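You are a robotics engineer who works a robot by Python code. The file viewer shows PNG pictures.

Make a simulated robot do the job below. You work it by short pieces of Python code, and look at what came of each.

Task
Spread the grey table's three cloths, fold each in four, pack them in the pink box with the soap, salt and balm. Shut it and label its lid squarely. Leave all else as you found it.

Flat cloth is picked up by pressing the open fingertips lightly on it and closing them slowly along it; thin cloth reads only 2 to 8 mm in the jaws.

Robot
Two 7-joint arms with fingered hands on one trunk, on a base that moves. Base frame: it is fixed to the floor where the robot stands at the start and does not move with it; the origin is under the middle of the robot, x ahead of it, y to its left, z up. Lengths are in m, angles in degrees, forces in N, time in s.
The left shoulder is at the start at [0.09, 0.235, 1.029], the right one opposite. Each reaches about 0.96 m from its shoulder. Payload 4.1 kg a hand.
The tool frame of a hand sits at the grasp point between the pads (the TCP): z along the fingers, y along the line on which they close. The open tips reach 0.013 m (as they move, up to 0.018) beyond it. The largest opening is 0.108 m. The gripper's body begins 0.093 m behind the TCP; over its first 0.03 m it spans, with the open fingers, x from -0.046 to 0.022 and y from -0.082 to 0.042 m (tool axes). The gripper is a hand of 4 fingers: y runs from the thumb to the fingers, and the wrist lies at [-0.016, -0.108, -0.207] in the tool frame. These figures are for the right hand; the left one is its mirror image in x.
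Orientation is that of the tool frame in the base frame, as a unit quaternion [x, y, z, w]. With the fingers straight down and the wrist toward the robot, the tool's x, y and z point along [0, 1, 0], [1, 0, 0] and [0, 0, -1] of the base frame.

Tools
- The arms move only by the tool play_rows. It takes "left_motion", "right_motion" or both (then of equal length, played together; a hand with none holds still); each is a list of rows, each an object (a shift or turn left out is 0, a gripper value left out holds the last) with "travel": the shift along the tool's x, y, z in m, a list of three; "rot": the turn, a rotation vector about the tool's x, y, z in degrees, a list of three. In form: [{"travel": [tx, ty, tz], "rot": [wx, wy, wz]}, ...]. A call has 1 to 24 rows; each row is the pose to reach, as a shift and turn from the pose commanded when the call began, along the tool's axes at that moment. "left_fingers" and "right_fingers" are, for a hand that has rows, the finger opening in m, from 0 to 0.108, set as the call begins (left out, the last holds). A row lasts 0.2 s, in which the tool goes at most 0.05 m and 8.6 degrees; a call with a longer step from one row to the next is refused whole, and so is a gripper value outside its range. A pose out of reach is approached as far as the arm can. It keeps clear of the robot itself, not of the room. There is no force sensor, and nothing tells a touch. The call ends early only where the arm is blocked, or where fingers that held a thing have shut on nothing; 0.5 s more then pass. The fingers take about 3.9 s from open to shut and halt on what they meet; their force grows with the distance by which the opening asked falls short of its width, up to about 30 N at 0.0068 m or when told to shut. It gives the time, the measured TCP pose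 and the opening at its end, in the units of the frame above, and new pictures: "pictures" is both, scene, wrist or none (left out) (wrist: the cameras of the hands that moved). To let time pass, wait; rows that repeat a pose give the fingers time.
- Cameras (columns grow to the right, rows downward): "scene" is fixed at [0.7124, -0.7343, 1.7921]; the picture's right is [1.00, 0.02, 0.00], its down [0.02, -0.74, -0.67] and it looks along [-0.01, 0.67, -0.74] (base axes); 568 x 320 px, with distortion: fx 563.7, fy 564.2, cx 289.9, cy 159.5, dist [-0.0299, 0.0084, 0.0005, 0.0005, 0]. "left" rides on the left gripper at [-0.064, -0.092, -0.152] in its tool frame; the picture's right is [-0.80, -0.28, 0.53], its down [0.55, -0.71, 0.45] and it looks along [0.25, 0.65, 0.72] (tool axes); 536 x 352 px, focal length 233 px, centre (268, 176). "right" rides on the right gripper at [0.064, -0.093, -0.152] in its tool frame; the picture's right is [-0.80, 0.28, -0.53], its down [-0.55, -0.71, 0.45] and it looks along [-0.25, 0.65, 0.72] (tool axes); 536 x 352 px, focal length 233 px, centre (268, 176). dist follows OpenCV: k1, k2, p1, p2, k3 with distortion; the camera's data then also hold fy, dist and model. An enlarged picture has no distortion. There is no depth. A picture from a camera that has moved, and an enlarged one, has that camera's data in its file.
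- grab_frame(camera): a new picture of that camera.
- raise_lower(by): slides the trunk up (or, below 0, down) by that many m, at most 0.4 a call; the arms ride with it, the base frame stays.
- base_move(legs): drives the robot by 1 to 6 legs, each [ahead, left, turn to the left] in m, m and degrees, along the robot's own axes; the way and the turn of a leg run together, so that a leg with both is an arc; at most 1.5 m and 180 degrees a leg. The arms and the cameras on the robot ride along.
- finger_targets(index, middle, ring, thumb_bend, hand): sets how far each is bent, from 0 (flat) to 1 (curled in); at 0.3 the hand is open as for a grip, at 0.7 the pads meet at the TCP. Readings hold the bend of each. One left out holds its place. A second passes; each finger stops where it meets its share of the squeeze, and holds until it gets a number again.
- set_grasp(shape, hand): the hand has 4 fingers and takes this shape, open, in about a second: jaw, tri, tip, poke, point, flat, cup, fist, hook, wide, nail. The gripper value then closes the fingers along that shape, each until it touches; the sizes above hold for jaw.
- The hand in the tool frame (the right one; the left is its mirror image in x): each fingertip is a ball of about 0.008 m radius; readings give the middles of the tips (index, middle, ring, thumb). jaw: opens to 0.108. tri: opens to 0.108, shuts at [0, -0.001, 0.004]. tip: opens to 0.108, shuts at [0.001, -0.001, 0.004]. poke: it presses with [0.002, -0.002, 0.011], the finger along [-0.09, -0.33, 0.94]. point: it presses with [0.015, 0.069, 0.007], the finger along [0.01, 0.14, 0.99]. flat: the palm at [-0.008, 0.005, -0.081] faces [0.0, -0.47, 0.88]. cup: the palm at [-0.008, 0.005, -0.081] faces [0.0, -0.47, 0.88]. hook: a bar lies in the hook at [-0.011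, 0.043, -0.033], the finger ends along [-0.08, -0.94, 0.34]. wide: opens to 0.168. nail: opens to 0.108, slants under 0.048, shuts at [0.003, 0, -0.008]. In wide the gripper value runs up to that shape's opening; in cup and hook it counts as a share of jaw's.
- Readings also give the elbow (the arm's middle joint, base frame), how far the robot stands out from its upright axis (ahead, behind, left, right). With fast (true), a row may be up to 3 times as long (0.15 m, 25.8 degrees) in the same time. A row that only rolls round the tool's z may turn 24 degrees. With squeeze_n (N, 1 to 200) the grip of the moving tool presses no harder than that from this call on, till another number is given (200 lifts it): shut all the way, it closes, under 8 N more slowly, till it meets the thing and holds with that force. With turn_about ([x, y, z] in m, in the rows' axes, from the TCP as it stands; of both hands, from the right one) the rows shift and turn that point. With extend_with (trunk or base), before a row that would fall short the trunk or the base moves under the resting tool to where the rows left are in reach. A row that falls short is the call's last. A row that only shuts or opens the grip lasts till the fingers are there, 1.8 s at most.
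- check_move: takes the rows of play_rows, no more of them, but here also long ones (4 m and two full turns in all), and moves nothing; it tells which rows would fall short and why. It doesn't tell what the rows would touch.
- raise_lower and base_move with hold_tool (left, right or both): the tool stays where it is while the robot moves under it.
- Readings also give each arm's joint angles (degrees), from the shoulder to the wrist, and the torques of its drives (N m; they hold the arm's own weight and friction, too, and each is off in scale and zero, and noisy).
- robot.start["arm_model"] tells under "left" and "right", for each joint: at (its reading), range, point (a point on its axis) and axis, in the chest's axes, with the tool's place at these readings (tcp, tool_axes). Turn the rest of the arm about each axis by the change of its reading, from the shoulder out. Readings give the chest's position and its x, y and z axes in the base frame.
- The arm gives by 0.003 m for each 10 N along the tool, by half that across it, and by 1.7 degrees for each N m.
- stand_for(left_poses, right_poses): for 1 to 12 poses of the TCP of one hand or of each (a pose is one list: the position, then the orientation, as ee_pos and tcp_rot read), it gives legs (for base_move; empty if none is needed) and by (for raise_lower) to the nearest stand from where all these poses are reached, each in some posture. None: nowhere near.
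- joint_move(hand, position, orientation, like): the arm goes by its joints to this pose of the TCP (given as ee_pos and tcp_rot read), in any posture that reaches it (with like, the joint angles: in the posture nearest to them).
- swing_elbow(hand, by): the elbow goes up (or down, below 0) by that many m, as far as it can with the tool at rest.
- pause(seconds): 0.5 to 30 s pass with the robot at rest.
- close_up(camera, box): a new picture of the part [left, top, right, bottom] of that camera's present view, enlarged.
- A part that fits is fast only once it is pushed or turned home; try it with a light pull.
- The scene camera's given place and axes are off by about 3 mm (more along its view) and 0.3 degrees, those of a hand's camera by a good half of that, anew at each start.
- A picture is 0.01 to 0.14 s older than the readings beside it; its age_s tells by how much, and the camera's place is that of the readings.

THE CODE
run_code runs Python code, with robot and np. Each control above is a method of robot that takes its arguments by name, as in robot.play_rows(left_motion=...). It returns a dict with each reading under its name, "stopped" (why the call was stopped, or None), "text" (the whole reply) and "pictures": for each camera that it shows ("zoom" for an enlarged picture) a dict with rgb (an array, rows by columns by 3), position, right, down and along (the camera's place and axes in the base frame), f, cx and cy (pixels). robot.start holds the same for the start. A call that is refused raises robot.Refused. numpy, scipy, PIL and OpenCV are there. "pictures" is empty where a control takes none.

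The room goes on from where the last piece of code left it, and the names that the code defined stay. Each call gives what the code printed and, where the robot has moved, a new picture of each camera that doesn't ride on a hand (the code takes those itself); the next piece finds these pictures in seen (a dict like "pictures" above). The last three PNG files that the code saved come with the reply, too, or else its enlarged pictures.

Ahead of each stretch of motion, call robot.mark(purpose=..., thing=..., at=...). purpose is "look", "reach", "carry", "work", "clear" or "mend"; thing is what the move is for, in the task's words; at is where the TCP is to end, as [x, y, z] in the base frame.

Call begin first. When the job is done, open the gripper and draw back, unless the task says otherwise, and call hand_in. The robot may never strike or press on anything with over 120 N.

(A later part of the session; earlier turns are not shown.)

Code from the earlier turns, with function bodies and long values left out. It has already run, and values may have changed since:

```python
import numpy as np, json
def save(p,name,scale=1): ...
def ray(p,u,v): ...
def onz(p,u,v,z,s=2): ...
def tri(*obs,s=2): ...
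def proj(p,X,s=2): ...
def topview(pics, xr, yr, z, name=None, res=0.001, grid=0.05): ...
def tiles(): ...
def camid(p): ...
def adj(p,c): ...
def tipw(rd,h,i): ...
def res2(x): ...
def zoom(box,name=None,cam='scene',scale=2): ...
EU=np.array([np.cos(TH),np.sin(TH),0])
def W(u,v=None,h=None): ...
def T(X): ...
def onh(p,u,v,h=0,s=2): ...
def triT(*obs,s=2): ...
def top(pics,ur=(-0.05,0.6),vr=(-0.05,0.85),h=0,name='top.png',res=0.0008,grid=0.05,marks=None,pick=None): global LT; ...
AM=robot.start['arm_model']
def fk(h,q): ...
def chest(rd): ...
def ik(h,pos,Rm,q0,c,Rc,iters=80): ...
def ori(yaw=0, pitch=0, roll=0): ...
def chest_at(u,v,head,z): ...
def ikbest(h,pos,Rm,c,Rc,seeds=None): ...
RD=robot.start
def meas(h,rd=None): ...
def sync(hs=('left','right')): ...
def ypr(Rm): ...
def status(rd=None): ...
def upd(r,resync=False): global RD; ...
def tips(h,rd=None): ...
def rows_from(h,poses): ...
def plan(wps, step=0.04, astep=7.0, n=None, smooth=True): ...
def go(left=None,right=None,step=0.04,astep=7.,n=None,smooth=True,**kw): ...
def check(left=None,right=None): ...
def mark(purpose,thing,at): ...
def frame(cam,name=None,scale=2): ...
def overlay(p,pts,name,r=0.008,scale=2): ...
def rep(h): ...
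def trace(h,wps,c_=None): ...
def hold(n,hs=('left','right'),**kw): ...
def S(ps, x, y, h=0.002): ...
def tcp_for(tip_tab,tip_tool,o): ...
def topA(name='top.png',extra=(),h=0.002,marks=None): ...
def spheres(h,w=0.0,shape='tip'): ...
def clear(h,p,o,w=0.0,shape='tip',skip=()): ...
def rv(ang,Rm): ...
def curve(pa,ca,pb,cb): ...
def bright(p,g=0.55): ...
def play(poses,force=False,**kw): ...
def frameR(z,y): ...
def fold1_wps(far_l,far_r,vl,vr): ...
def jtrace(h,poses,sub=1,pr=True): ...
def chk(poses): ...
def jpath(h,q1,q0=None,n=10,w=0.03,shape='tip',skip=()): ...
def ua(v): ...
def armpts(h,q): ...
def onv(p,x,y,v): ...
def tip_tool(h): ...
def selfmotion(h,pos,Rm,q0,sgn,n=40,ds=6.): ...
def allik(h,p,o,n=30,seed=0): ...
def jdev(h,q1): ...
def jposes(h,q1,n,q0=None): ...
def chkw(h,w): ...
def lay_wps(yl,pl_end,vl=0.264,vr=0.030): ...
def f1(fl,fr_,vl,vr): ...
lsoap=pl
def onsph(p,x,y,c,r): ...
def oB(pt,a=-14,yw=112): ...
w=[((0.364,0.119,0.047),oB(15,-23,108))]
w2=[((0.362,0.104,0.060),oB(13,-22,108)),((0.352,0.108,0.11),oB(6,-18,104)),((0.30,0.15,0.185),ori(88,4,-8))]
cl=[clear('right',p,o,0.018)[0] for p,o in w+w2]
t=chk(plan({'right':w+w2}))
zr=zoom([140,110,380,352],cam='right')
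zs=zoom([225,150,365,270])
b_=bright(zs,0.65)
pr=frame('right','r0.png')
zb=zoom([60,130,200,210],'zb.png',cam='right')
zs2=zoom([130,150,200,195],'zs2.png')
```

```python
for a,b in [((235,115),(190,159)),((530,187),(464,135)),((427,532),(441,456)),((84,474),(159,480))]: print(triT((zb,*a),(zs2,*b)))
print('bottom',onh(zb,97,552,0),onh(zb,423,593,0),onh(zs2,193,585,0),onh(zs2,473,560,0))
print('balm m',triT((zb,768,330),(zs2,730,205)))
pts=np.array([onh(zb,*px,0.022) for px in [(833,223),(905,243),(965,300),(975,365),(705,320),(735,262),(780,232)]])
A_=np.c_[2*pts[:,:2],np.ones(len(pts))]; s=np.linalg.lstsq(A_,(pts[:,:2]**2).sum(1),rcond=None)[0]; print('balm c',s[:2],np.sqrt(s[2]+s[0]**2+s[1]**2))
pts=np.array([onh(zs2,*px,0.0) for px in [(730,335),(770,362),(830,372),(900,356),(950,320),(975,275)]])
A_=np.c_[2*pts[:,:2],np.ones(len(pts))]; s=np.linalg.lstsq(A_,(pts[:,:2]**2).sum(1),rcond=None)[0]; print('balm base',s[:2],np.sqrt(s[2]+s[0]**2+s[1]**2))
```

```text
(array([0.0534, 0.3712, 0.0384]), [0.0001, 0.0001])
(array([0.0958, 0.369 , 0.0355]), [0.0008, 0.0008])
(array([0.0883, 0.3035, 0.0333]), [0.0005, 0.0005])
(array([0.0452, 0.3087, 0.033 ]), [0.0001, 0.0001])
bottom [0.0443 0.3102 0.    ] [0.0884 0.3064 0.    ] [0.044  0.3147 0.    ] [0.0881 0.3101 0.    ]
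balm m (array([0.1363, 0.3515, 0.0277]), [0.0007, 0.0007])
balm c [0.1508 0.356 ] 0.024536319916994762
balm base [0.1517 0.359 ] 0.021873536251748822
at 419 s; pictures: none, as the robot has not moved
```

```python
cc,Rcc=chest(RD)
def bestik(h,p,o,dz=0.0,du=0.0,n=12):
    c2=cc+np.array([0,0,dz])+EU*du; rng=np.random.default_rng(1); m=np.array(AM[h]['range']); best=None
    for i in range(n):
        q0=m.mean(1)+rng.uniform(-.6,.6,7)*(m[:,1]-m[:,0])/2
        q,e,mg,P=ik(h,W(np.array(p,float)),o,q0,c2,Rcc,iters=100)
        if best is None or (e<0.002,mg if e<0.002 else -e)>best[0]: best=((e<0.002,mg if e<0.002 else -e),q.round(0))
    return best
for dz in (0,-0.085,-0.15):
    print(dz,bestik('left',(0.345,0.205,0.05),ori(0,0,0),dz),bestik('left',(0.345,0.125,0.05),ori(0,0,0),dz),bestik('right',(0.403,0.165,0.05),rv(-13,ori(88,0,0)),dz),bestik('left',(0.07,0.34,0.016),ori(-6,0,0),dz),sep='\n   ')
oBm=ori(48,0,0); pBm=np.array((0.1512,0.357,0.115))
print(chk(plan({'right':[(pBm,oBm),(pBm-(0,0,0.1),oBm)]})))
```

```text
0
   ((np.True_, np.float64(29.209345607366565)), array([ 59.,   6., -75.,  61.,  22., -65.,  79.]))
   ((np.True_, np.float64(16.507062065122128)), array([ 67.,  -6., -83.,  43.,  31., -58.,  83.]))
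   ((np.True_, np.float64(44.05270792304936)), array([ 54.,  21., -37.,  49.,  78., -62., -76.]))
   ((np.True_, np.float64(29.53260718233068)), array([  1.,  11., -50., 114., -18., -81.,  45.]))
-0.085
   ((np.True_, np.float64(35.78028133602803)), array([ 67.,  13., -77.,  74.,  31., -73.,  83.]))
   ((np.True_, np.float64(23.98377284407663)), array([ 73.,   1., -81.,  59.,  36., -69.,  84.]))
   ((np.True_, np.float64(49.85786844442933)), array([ 56.,  29., -41.,  64.,  82., -65., -64.]))
   ((np.True_, np.float64(19.348719679395046)), array([  3.,   4., -46., 125., -19., -94.,  35.]))
-0.15
   ((np.True_, np.float64(40.08079513899354)), array([ 76.,  17., -81.,  81.,  40., -75.,  87.]))
   ((np.True_, np.float64(28.42742285159207)), array([ 80.,   5., -82.,  67.,  43., -73.,  87.]))
   ((np.True_, np.float64(48.10200737621207)), array([ 60.,  34., -44.,  70.,  86., -67., -58.]))
   ((np.True_, np.float64(9.821656198124515)), array([   6.,   -5.,  -41.,  130.,  -22., -105.,   25.]))
every row is in reach
at 419 s; pictures: scene
```

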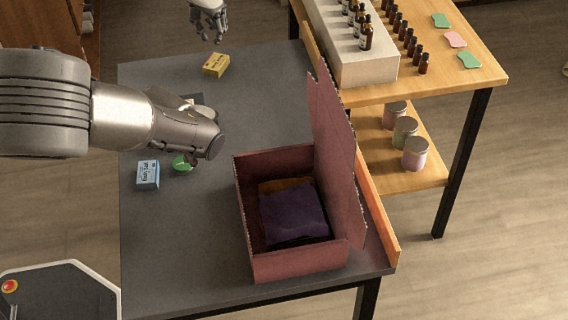

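```python
mark('reach','balm',(0.151,0.357,0.015))
upd(robot.set_grasp(shape='tri',hand='right')); print(tip_tool('right').round(4))
upd(robot.set_grasp(shape='jaw',hand='left')); print(tip_tool('left').round(4))
oSo=ori(-32.6,0,0); pSo=np.array((0.269,0.708,0.0155)); pBm=np.array((0.1512,0.357,0.0155))
Rw=[((0.16,0.33,0.135),ori(50,0,0)),(pBm+(0,0,0.05),oBm)]
Lw=[(pSo+(0,0,0.07),oSo),(pSo+(0,0,0.045),oSo)]
print([clear('right',p,o,0.068,'jaw',skip=('balm',)) for p,o in Rw+[(pBm,oBm)]])
oBp=rv(-13,ori(85,0,0))
Rc_=[(pBm+(0,0,0.06),oBm),((0.20,0.29,0.15),ori(60,0,0)),((0.36,0.18,0.15),rv(-10,ori(80,0,0))),((0.403,0.165,0.10),oBp),((0.403,0.165,0.048),oBp)]
print(chk(plan({'right':Rw+[(pBm,oBm)]+Rc_})),[clear('right',p,o,0.055,'jaw',skip=('balm',))[0] for p,o in Rc_])
go(left=Lw,right=Rw,lf=0.068,rf=0.068,step=[.03,.022])
status(); print(tip_tool('right').round(4)); print(tip_tool('left').round(4))
pl=frame('left','l0.png'); pr=frame('right','r0.png')
```

```text
[[ 0.0086  0.0589  0.0039]
 [-0.0099  0.0576  0.0037]
 [-0.0271 -0.0071 -0.0592]
 [-0.0074 -0.0592  0.0021]]
[[-0.0064  0.0589  0.0039]
 [ 0.0097  0.0568  0.0049]
 [ 0.0279  0.0557  0.0008]
 [ 0.0074 -0.0613  0.0014]]
[[(0.066, 'disp', 0), (0.077, 'boxF', 16)], [(0.008, 'disp', 1), (0.033, 'salt', 4)], [(0.003, 'table', 15), (0.004, 'disp', 2)]]
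every row is in reach [(0.014, 'disp', 1), (0.051, 'boxF', 16), (0.041, 'lid', 18), (0.002, 'lid', 16), (0.002, 'lid', 16)]
t 423.7 stopped None
  left T [0.2693 0.7088 0.0609] ypr [-32.5  -0.2   0.5] err [0.0003 0.0008 0.0004] w 0.0699 jaw q [67.1, 70.4, -115.1, 89.1, 39.3, 0.6, 51.5]
  right T [0.1512 0.3565 0.0656] ypr [48.2 -0.3  0.1] err [-0.     -0.0005  0.0001] w 0.0681 tri q [98.4, 17.9, -141.7, 101.2, -11.9, -29.2, 143.7]
[[ 0.0097  0.041   0.0035]
 [-0.0096  0.0407  0.0047]
 [-0.0266 -0.008  -0.0601]
 [-0.0036 -0.0416  0.0028]]
[[-0.007   0.0422  0.0049]
 [ 0.0088  0.0424  0.0043]
 [ 0.0279  0.0433  0.0001]
 [ 0.0048 -0.0423  0.0027]]
at 424 s; pictures: scene, l0.png, r0.png
```

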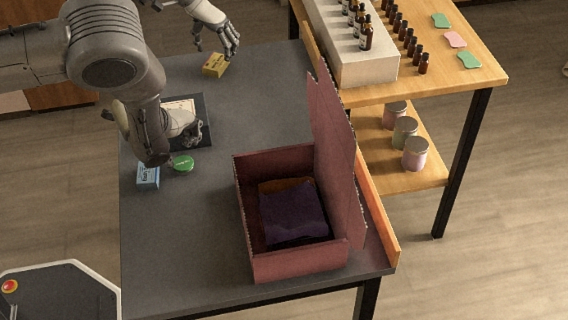

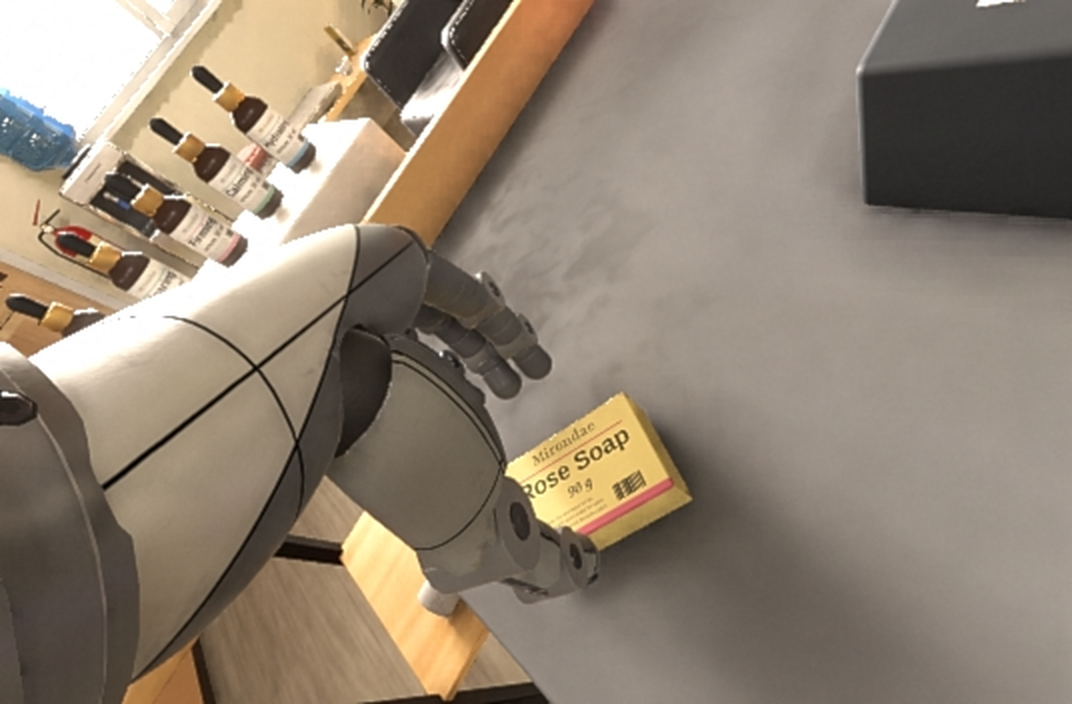

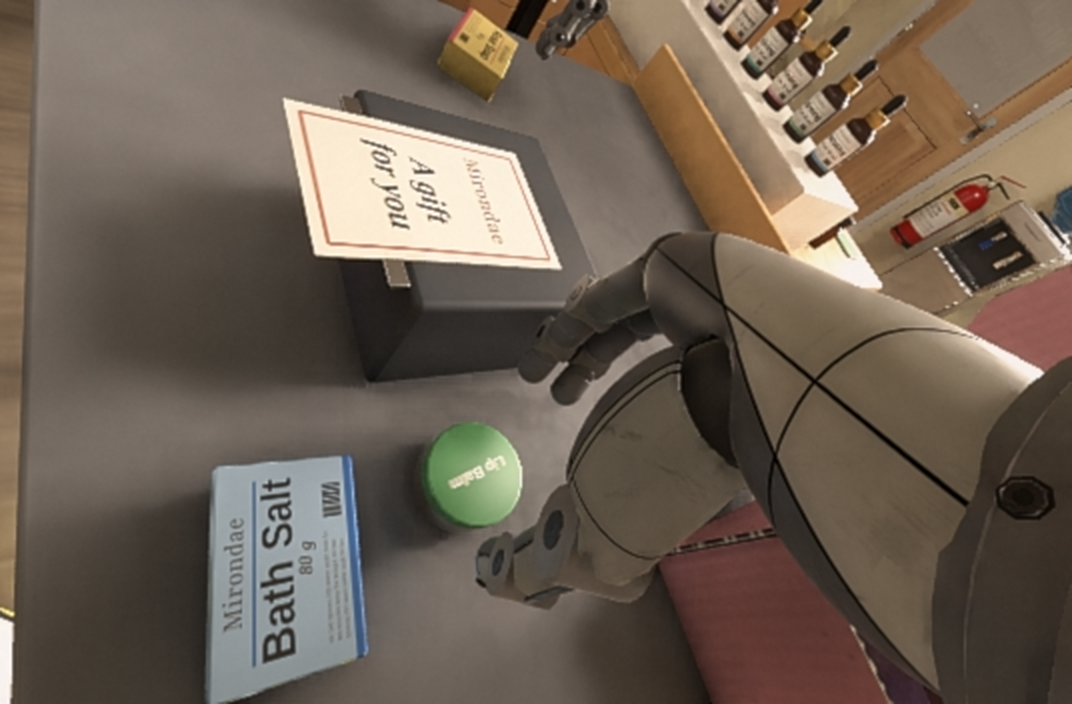

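```python
print(onh(pr,366,381,0),onh(pr,518,369,0),onh(pr,417,307,0.073),onh(pr,560,307,0.073))
pts=np.array([onh(pr,*px,0.023) for px in [(472,422),(505,433),(522,465),(515,505),(424,470),(440,435)]])
A_=np.c_[2*pts[:,:2],np.ones(len(pts))]; s=np.linalg.lstsq(A_,(pts[:,:2]**2).sum(1),rcond=None)[0]; print('balm c',s[:2],np.sqrt(s[2]+s[0]**2+s[1]**2))
print([onh(pl,*px,0.025).round(4) for px in [(622,392),(673,487)]])
assert np.linalg.norm(s[:2]-pBm[:2])<0.005
pBm[:2]=(pBm[:2]+s[:2])/2
go(left=[(pSo,oSo)],right=[(pBm,oBm)],rf=0.062,n=4)
hold(5,lf=0.0,rf=0.0,squeeze_n=5)
status(); print(tip_tool('right').round(4)); print(tip_tool('left').round(4))
pl=frame('left','l0.png'); pr=frame('right','r0.png')
```

```text
[0.1164 0.4175 0.    ] [0.2087 0.4156 0.    ] [0.1162 0.4165 0.073 ] [0.1886 0.4164 0.073 ]
balm c [0.1495 0.358 ] 0.024759149479081987
[array([0.2739, 0.6688, 0.025 ]), array([0.2314, 0.6955, 0.025 ])]
t 427.1 stopped None
  left T [0.2689 0.7089 0.0165] ypr [-32.5  -0.1   0.4] err [-0.0001  0.0009  0.001 ] w 0.045 jaw q [60.0, 66.8, -109.8, 83.7, 38.5, 1.3, 49.6]
  right T [0.1497 0.358  0.0153] ypr [48.2 -0.3  0.1] err [-0.0007  0.0005 -0.0002] w 0.0411 tri q [85.7, 20.7, -133.6, 97.1, -4.6, -31.2, 124.6]
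[[ 0.0094  0.0285  0.005 ]
 [-0.0101  0.0281  0.005 ]
 [-0.0268 -0.0059 -0.0675]
 [-0.0033 -0.0311  0.0035]]
[[-0.009   0.0289  0.0049]
 [ 0.0101  0.0292  0.0043]
 [ 0.0265  0.0284  0.0018]
 [ 0.0029 -0.0343  0.0028]]
at 427 s; pictures: scene, l0.png, r0.png
```

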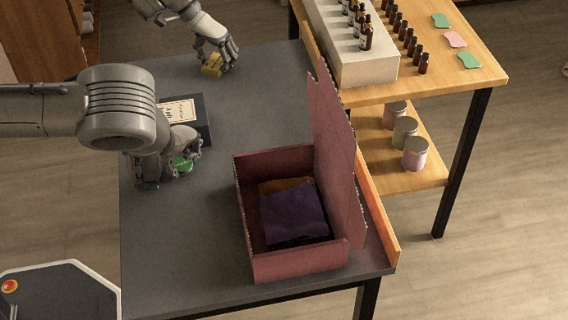

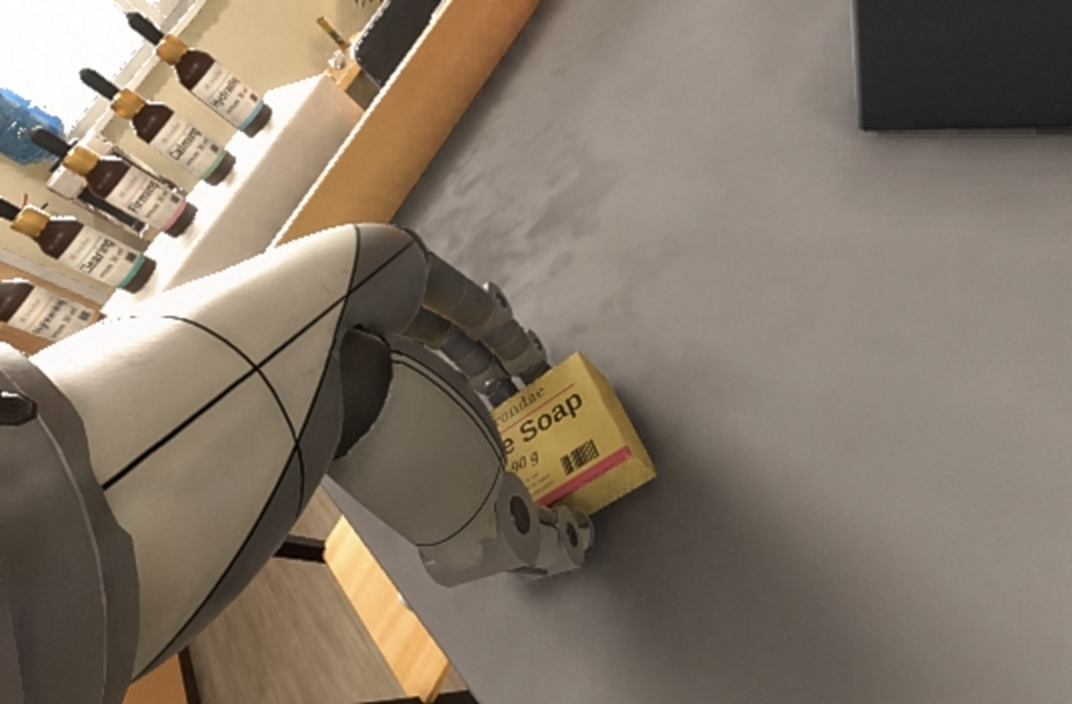

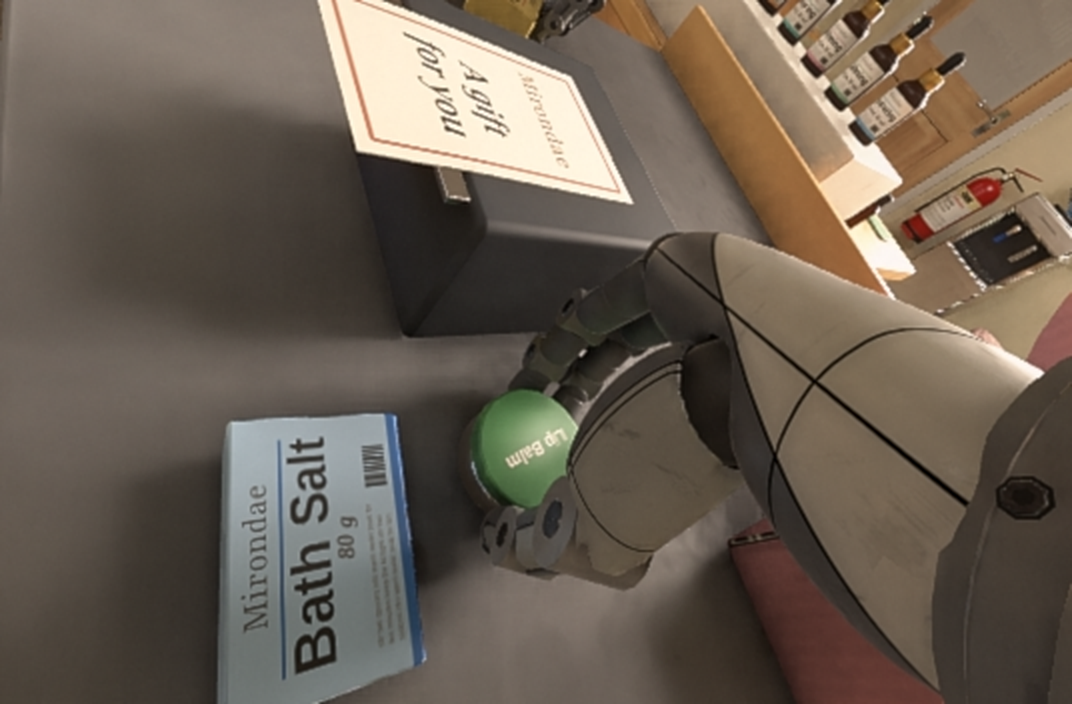

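```python
mark('carry','balm',(0.403,0.168,0.045))
oBp=rv(-14,ori(85,0,0))
Rw=[(pBm+(0,-0.003,0.05),oBm),((0.20,0.29,0.15),ori(60,0,0)),((0.35,0.185,0.15),rv(-10,ori(80,0,0))),((0.401,0.168,0.10),oBp),((0.403,0.168,0.046),oBp)]
Lw=[(pSo+(0,0,0.045),oSo),((0.275,0.68,0.12),ori(-30,0,0)),((0.28,0.64,0.145),ori(-24,0,0)),((0.28,0.62,0.15),ori(-21,0,0)),((0.28,0.60,0.155),ori(-18,0,0))]
print([clear('right',p,o,0.05,'tip',skip=('balm',))[0] for p,o in Rw])
go(left=Lw,right=Rw,step=[.02,.035,.04,.03,.015])
status()
zs=zoom([225,130,365,270]); b_=bright(zs,0.65); save(b_ if isinstance(b_,dict) else dict(zs,rgb=b_),'z0.png',2)
zr=zoom([140,110,380,352],cam='right'); b_=bright(zr,0.5); save(b_ if isinstance(b_,dict) else dict(zr,rgb=b_),'r0.png',2)
```

```text
[(0.016, 'disp', 1), (0.064, 'boxF', 0), (0.056, 'lid', 9), (0.011, 'lid', 16), (0.009, 'lid', 16)]
t 431.7 stopped None
  left T [0.2797 0.6005 0.1553] ypr [-18.   -0.    0.2] err [-0.0003  0.0005  0.0003] w 0.045 jaw q [73.1, 71.7, -105.8, 108.5, 32.4, -28.5, 74.3]
  right T [0.4031 0.1689 0.0449] ypr [ 85.2   1.3 -13.9] err [ 0.0001  0.0009 -0.0011] w 0.0406 tri q [68.5, 29.4, -109.3, 37.0, -9.7, 38.6, 65.9]
at 432 s; pictures: scene, z0.png, r0.png
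```

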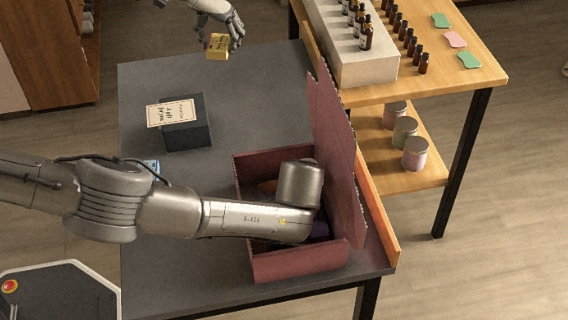

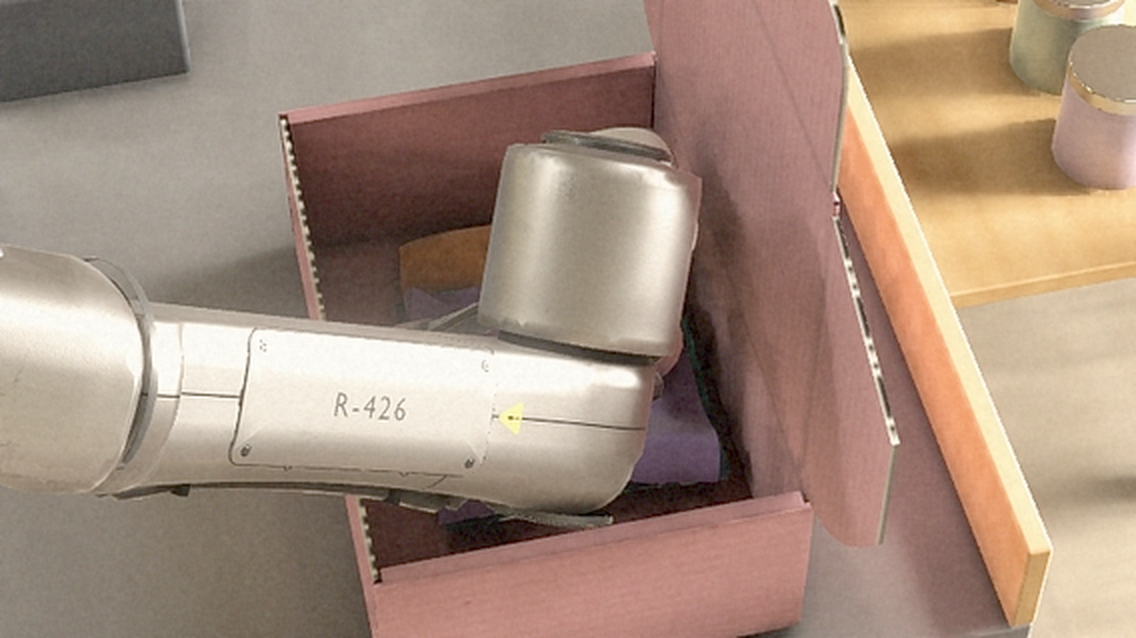

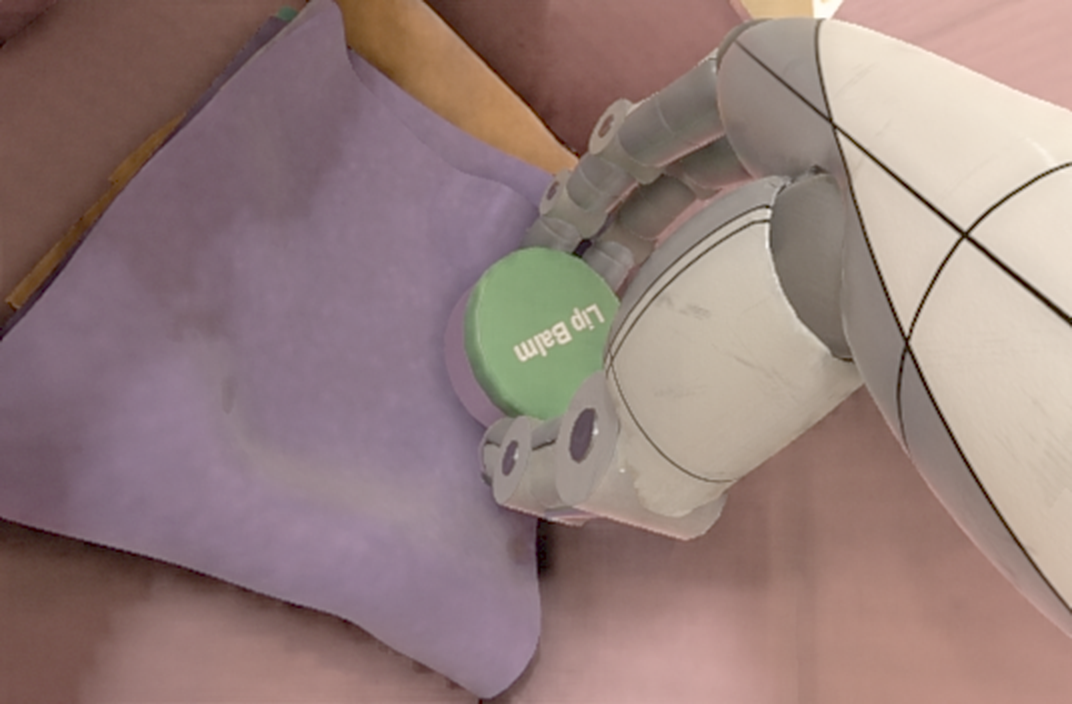

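```python
mark('clear','balm',(0.33,-0.12,0.22))
hold(2,hs=('right',),rf=0.058)
Rw=[((0.392,0.167,0.09),oBp),((0.365,0.14,0.15),rv(-10,ori(80,5,0))),((0.33,0.0,0.19),ori(62,22,-3)),((0.33,-0.125,0.22),ori(48,38,0))]
print([clear('right',p,o,0.058,'tip')[0] for p,o in Rw])
go(right=Rw,step=[.02,.035,.045,.045])
mark('carry','soap',(0.347,0.205,0.043))
oPl=ori(0,0,0)
Lw=[((0.31,0.42,0.165),ori(-8,0,0)),((0.343,0.225,0.155),oPl),((0.3475,0.202,0.11),oPl),((0.3475,0.202,0.044),oPl)]
cl=[clear('left',p,o,0.056,'jaw')[0] for p,o in Lw]; print(cl); assert min(c[0] for c in cl)>0.008
go(left=Lw,step=[.045,.04,.025,.016])
status()
zs=zoom([225,130,365,270]); b_=bright(zs,0.65); save(b_ if isinstance(b_,dict) else dict(zs,rgb=b_),'z0.png',2)
zl=frame('left'); b_=bright(zl,0.6); save(b_ if isinstance(b_,dict) else dict(zl,rgb=b_),'l0.png',2); pr=frame('right','r0.png')
```

```text
[(0.02, 'lid', 16), (0.042, 'lid', 16), (0.075, 'wings', 16), (0.095, 'wings', 0)]
[(0.085, 'wings', 2), (0.041, 'lid', 2), (0.035, 'boxF', 5), (0.017, 'boxF', 6)]
t 440.0 stopped None
  left T [0.3473 0.2027 0.0434] ypr [-0.2  0.1  0.2] err [-0.0002  0.0007 -0.0006] w 0.0439 jaw q [72.9, 9.8, -101.5, 64.6, 38.3, -55.3, 98.4]
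  right T [ 0.3302 -0.1274  0.2185] ypr [48.2 37.9 -0.1] err [ 0.0002 -0.0024 -0.0015] w 0.0562 tri q [42.6, 73.2, -72.6, 71.8, 16.7, 41.6, 56.8]
at 440 s; pictures: scene, z0.png, l0.png, r0.png
```

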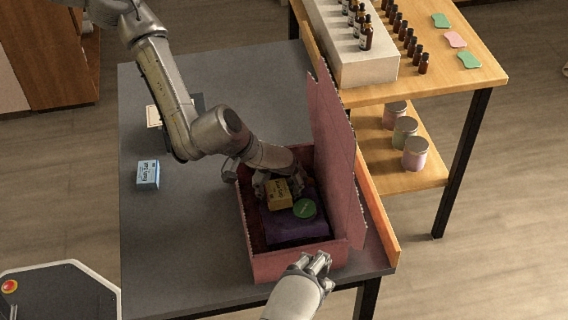

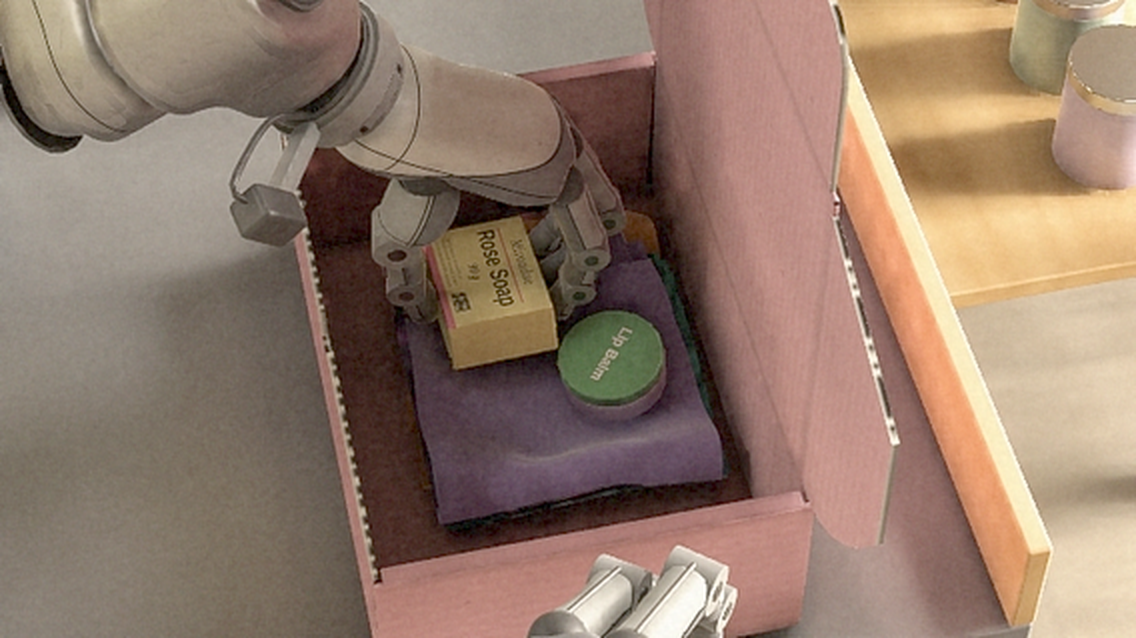

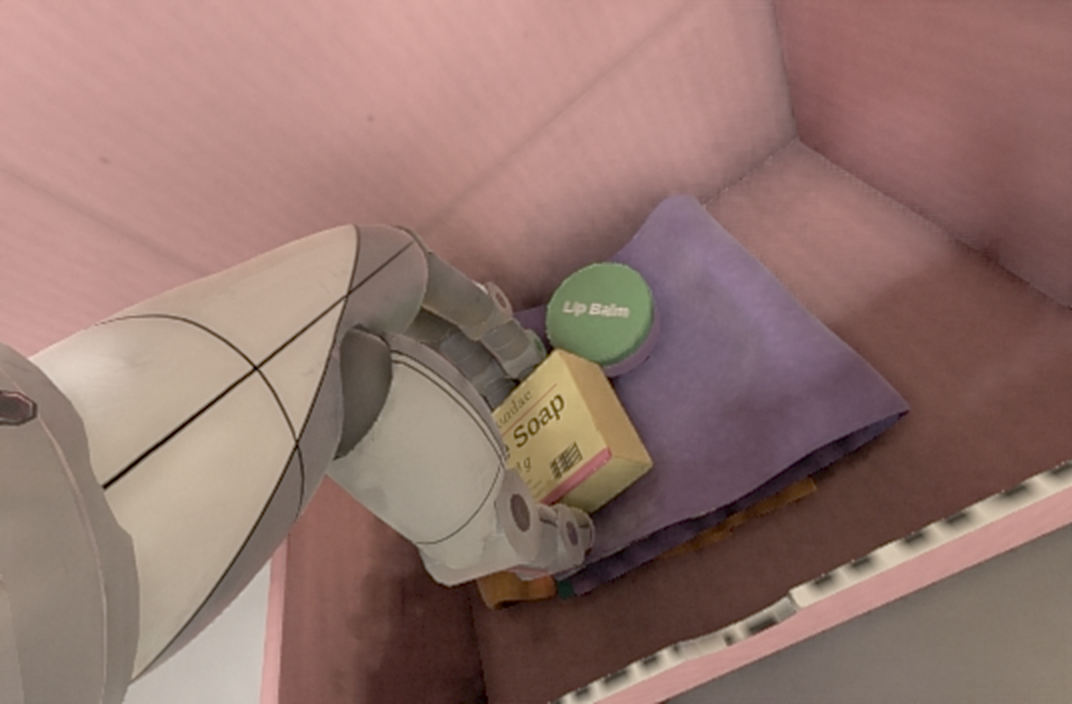

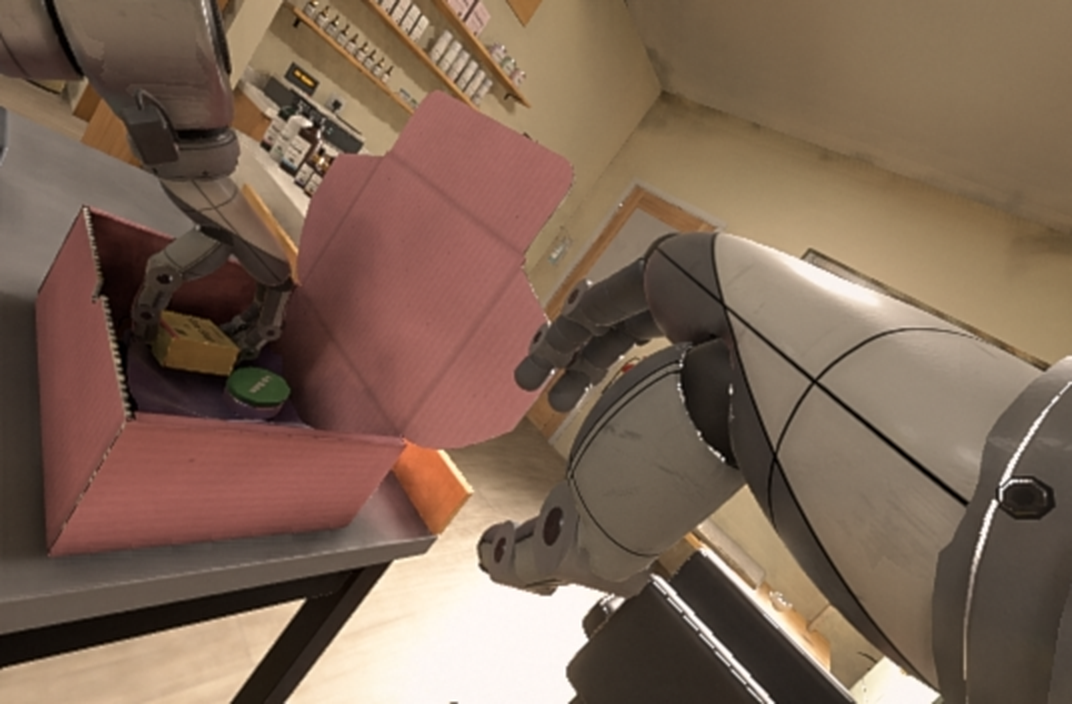

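```python
print('balm',triT((zs,611,358),(zl,600,312),(pr,257,386)))
print('soap',triT((zs,452,368),(zl,652,463)),triT((zs,557,347),(zl,605,378)))
go(left=[((0.3475,0.202,0.0415),oPl)],n=1)
mark('reach','salt',(0.0705,0.335,0.018))
hold(2,hs=('left',),lf=0.058)
oSa=ori(-6,0,0); pSa=np.array((0.0700,0.3355,0.0195))
Lw=[((0.346,0.203,0.09),oPl),((0.32,0.225,0.15),oPl),((0.17,0.30,0.15),ori(-4,0,0)),(pSa+(0.005,0,0.075),oSa),(pSa+(0,0,0.04),oSa)]
cl=[clear('left',p,o,0.062,'jaw',skip=('salt','balm'))[0] for p,o in Lw+[(pSa,oSa)]]; print(cl)
go(left=Lw[:1],step=0.02); go(left=Lw[1:],lf=0.064,step=[.035,.045,.04,.02])
status()
zs=zoom([225,150,365,270]); b_=bright(zs,0.65); save(b_ if isinstance(b_,dict) else dict(zs,rgb=b_),'z0.png',2)
pl=frame('left','l0.png'); pr=frame('right')
```

```text
balm (array([0.3931, 0.1575, 0.0373]), [0.0001, 0.002, 0.002])
soap (array([0.3206, 0.1673, 0.0395]), [0.0012, 0.0012]) (array([0.3696, 0.1717, 0.0319]), [0.0018, 0.0018])
[(0.023, 'boxF', 5), (0.044, 'boxF', 4), (0.064, 'boxF', 0), (0.049, 'disp', 16), (0.045, 'disp', 18), (0.007, 'table', 15)]
t 445.4 stopped None
  left T [0.0699 0.336  0.059 ] ypr [-5.8  0.   0.3] err [-0.0001  0.0005 -0.0005] w 0.064 jaw q [64.3, 35.5, -113.6, 127.1, 8.9, -84.7, 121.7]
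  right T [ 0.3304 -0.127   0.2187] ypr [48.2 38.  -0.1] err [ 0.0004 -0.002  -0.0013] w 0.0562 tri q [42.8, 73.0, -72.8, 71.3, 16.6, 42.0, 57.1]
at 445 s; pictures: scene, z0.png, l0.png
```

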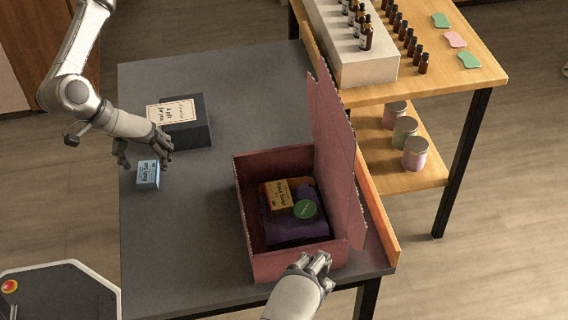

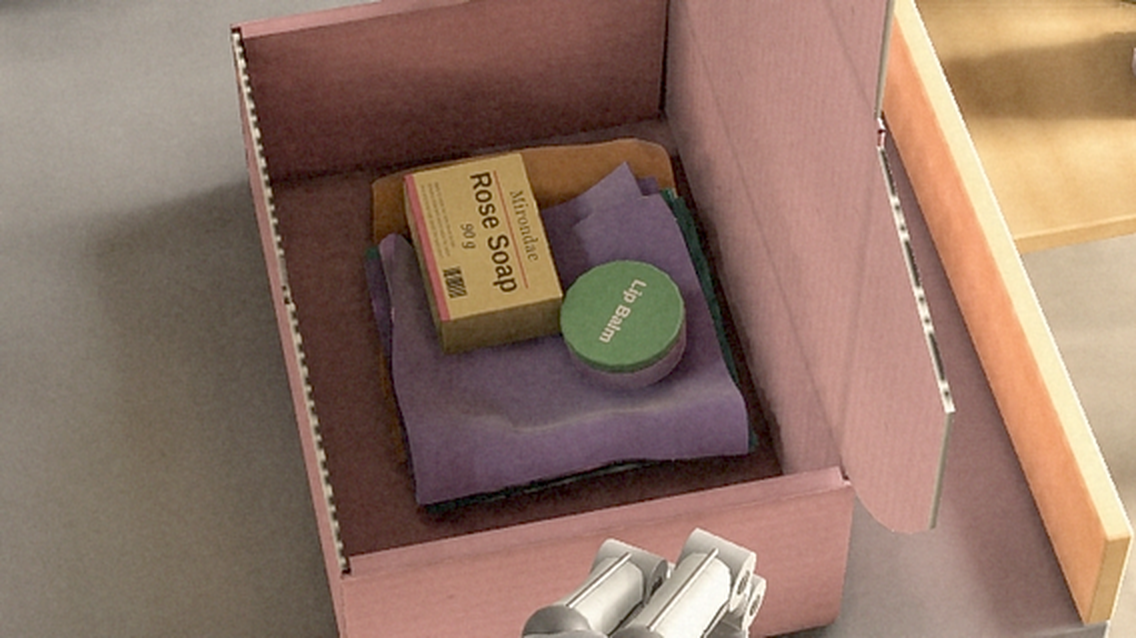

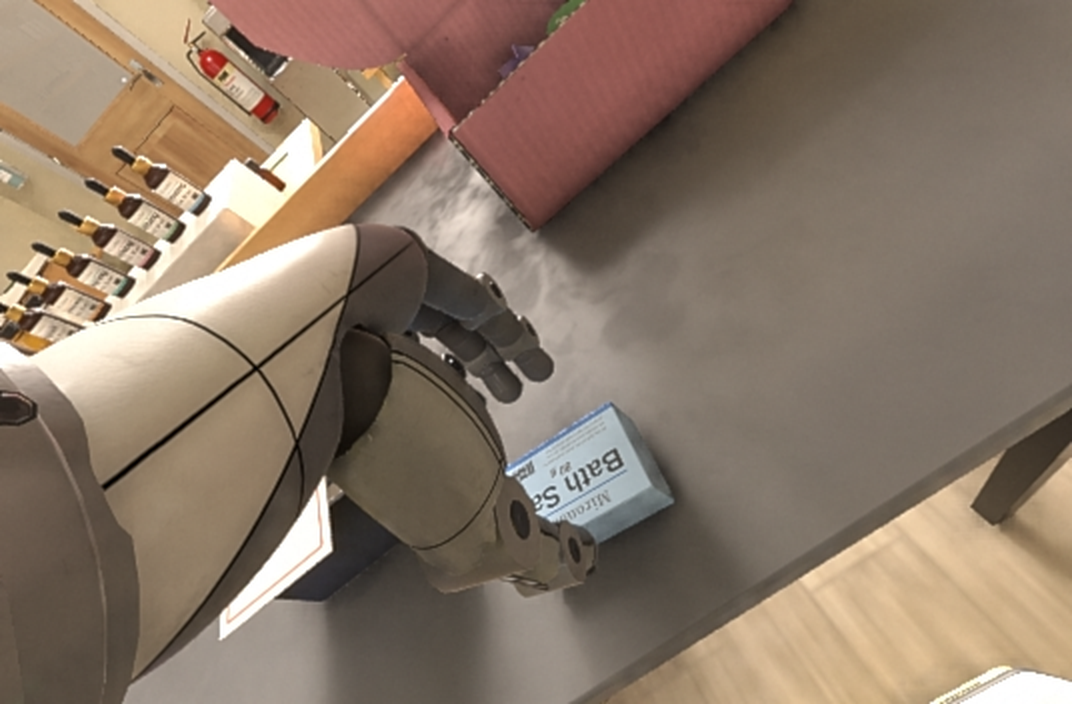

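```python
print([onh(pl,*px,0.033).round(4) for px in [(610,402),(644,493)]])
pSa=np.array((0.0695,0.3315,0.0255))
go(left=[(pSa,oSa)],lf=0.058,n=3)
hold(5,hs=('left',),lf=0.0,squeeze_n=5)
print(RD['left_gripper_width'],tip_tool('left').round(4))
assert 0.036<RD['left_gripper_width']<0.048
mark('carry','salt',(0.343,0.117,0.047))
Lw=[(pSa+(0.003,-0.002,0.04),oSa),((0.16,0.27,0.155),ori(-4,0,0)),((0.325,0.135,0.16),oPl),((0.3435,0.1165,0.11),oPl),((0.3435,0.1165,0.048),oPl)]
cl=[clear('left',p,o,0.056,'jaw',skip=('salt','balm'))[0] for p,o in Lw]; print(cl); assert min(c[0] for c in cl)>0.008
go(left=Lw,step=[.02,.04,.045,.025,.016])
status()
zs=zoom([225,150,365,270]); b_=bright(zs,0.65); save(b_ if isinstance(b_,dict) else dict(zs,rgb=b_),'z0.png',2)
zl=frame('left'); b_=bright(zl,0.6); save(b_ if isinstance(b_,dict) else dict(zl,rgb=b_),'l0.png',2); zr=zoom([10,90,210,290],'r0.png',cam='right')
```

```text
[array([0.0852, 0.3079, 0.033 ]), array([0.0427, 0.3163, 0.033 ])]
0.0429 [[-0.009   0.028   0.0038]
 [ 0.0108  0.0277  0.0034]
 [ 0.0279  0.0258  0.0012]
 [ 0.0026 -0.0304  0.0029]]
[(0.052, 'disp', 16), (0.076, 'boxF', 15), (0.056, 'boxF', 4), (0.032, 'boxF', 5), (0.013, 'boxF', 6)]
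t 454.0 stopped None
  left T [0.3433 0.1167 0.0466] ypr [-0.2  0.2  0.5] err [-0.0002  0.0002 -0.0014] w 0.0419 jaw q [73.7, -5.0, -100.2, 46.4, 43.8, -54.3, 92.6]
  right T [ 0.3304 -0.1271  0.2188] ypr [48.2 38.  -0.1] err [ 0.0004 -0.0021 -0.0012] w 0.0562 tri q [42.7, 73.1, -72.7, 71.7, 16.6, 41.7, 56.9]
at 454 s; pictures: scene, z0.png, l0.png, r0.png
```

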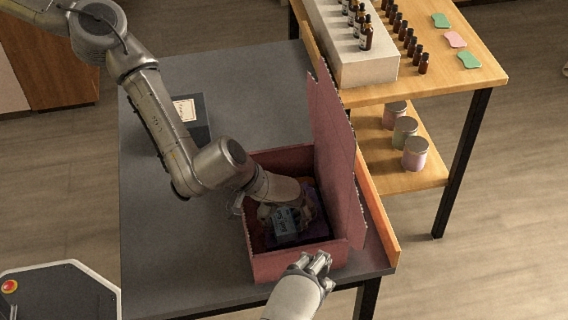

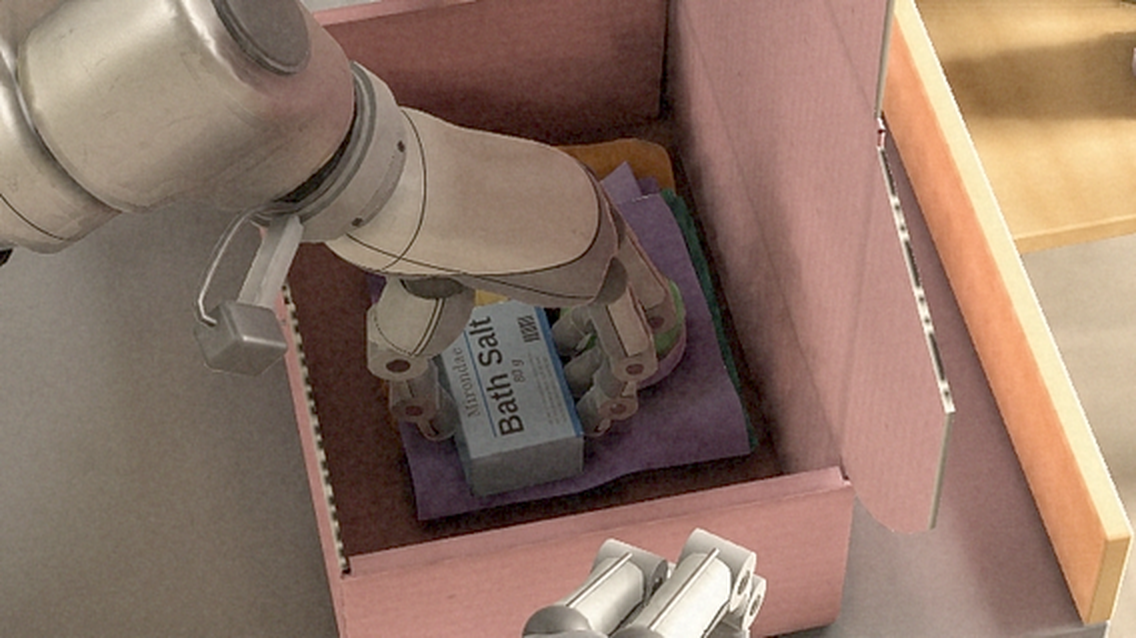

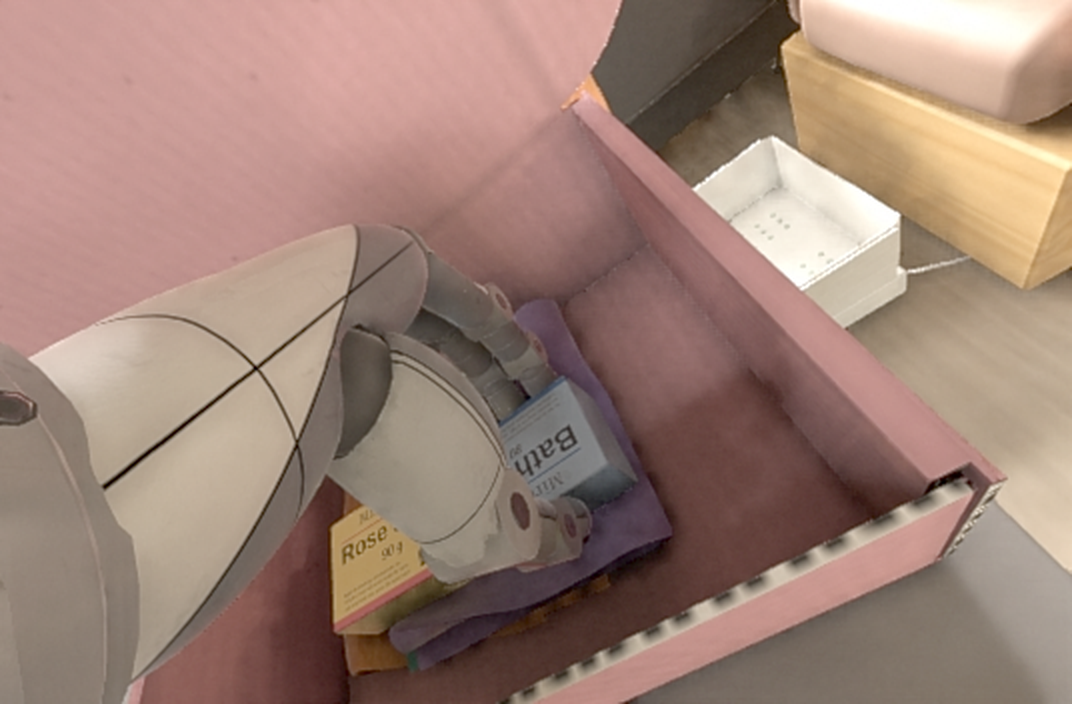

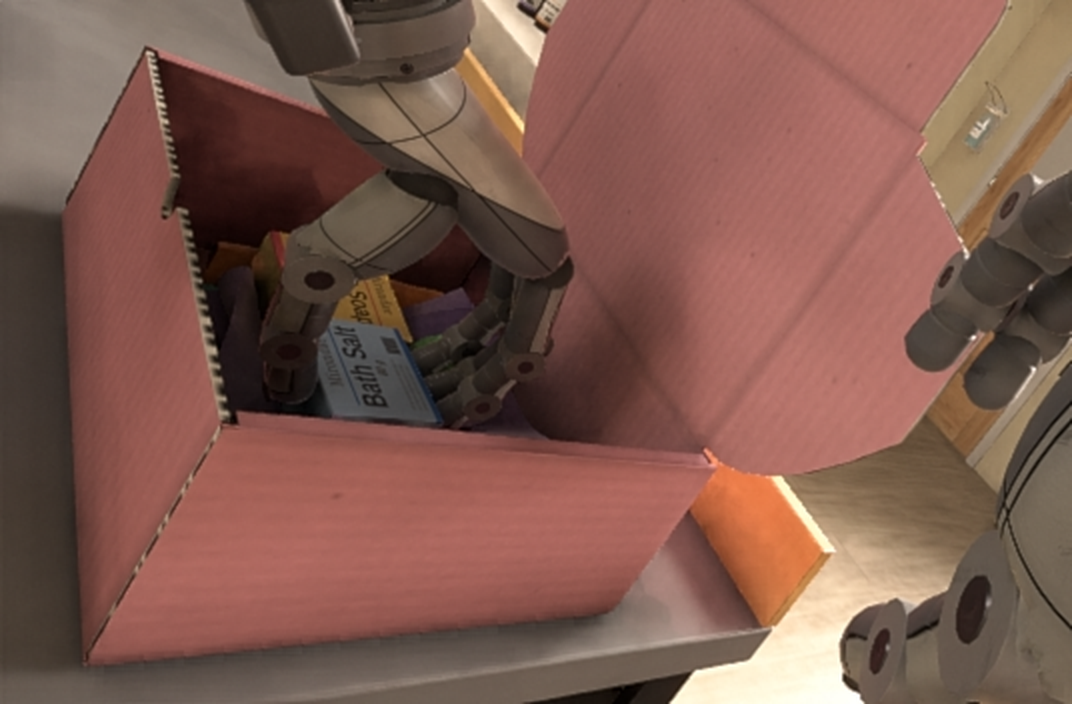

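```python
mark('clear','salt',(0.33,0.436,0.22))
hold(2,hs=('left',),lf=0.055)
Lw=[((0.343,0.118,0.095),oPl),((0.335,0.16,0.16),ori(-4,4,0)),((0.325,0.31,0.195),ori(-26,20,0)),((0.33,0.436,0.22),ori(-48,38,0))]
cl=[clear('left',p,o,0.055,'jaw',skip=('salt','balm'))[0] for p,o in Lw]; print(cl)
go(left=Lw,step=[.02,.035,.045,.045])
status()
zs=zoom([225,150,365,270]); b_=bright(zs,0.65); save(b_ if isinstance(b_,dict) else dict(zs,rgb=b_),'z0.png',2)
pl=frame('left','l0.png'); pr=frame('right','r0.png')
```

```text
[(0.024, 'boxF', 5), (0.051, 'lid', 17), (0.066, 'wings', 18), (0.092, 'wings', 16)]
t 459.2 stopped None
  left T [0.3292 0.4363 0.2195] ypr [-47.9  37.6   0.2] err [-0.0008  0.0003 -0.0005] w 0.0543 jaw q [39.9, 54.3, -58.0, 89.7, -30.0, 7.4, 93.0]
  right T [ 0.3303 -0.1269  0.2188] ypr [48.2 38.  -0.1] err [ 0.0003 -0.0019 -0.0012] w 0.0562 tri q [42.7, 73.0, -72.8, 71.2, 16.7, 42.1, 57.0]
at 459 s; pictures: scene, z0.png, l0.png, r0.png
```

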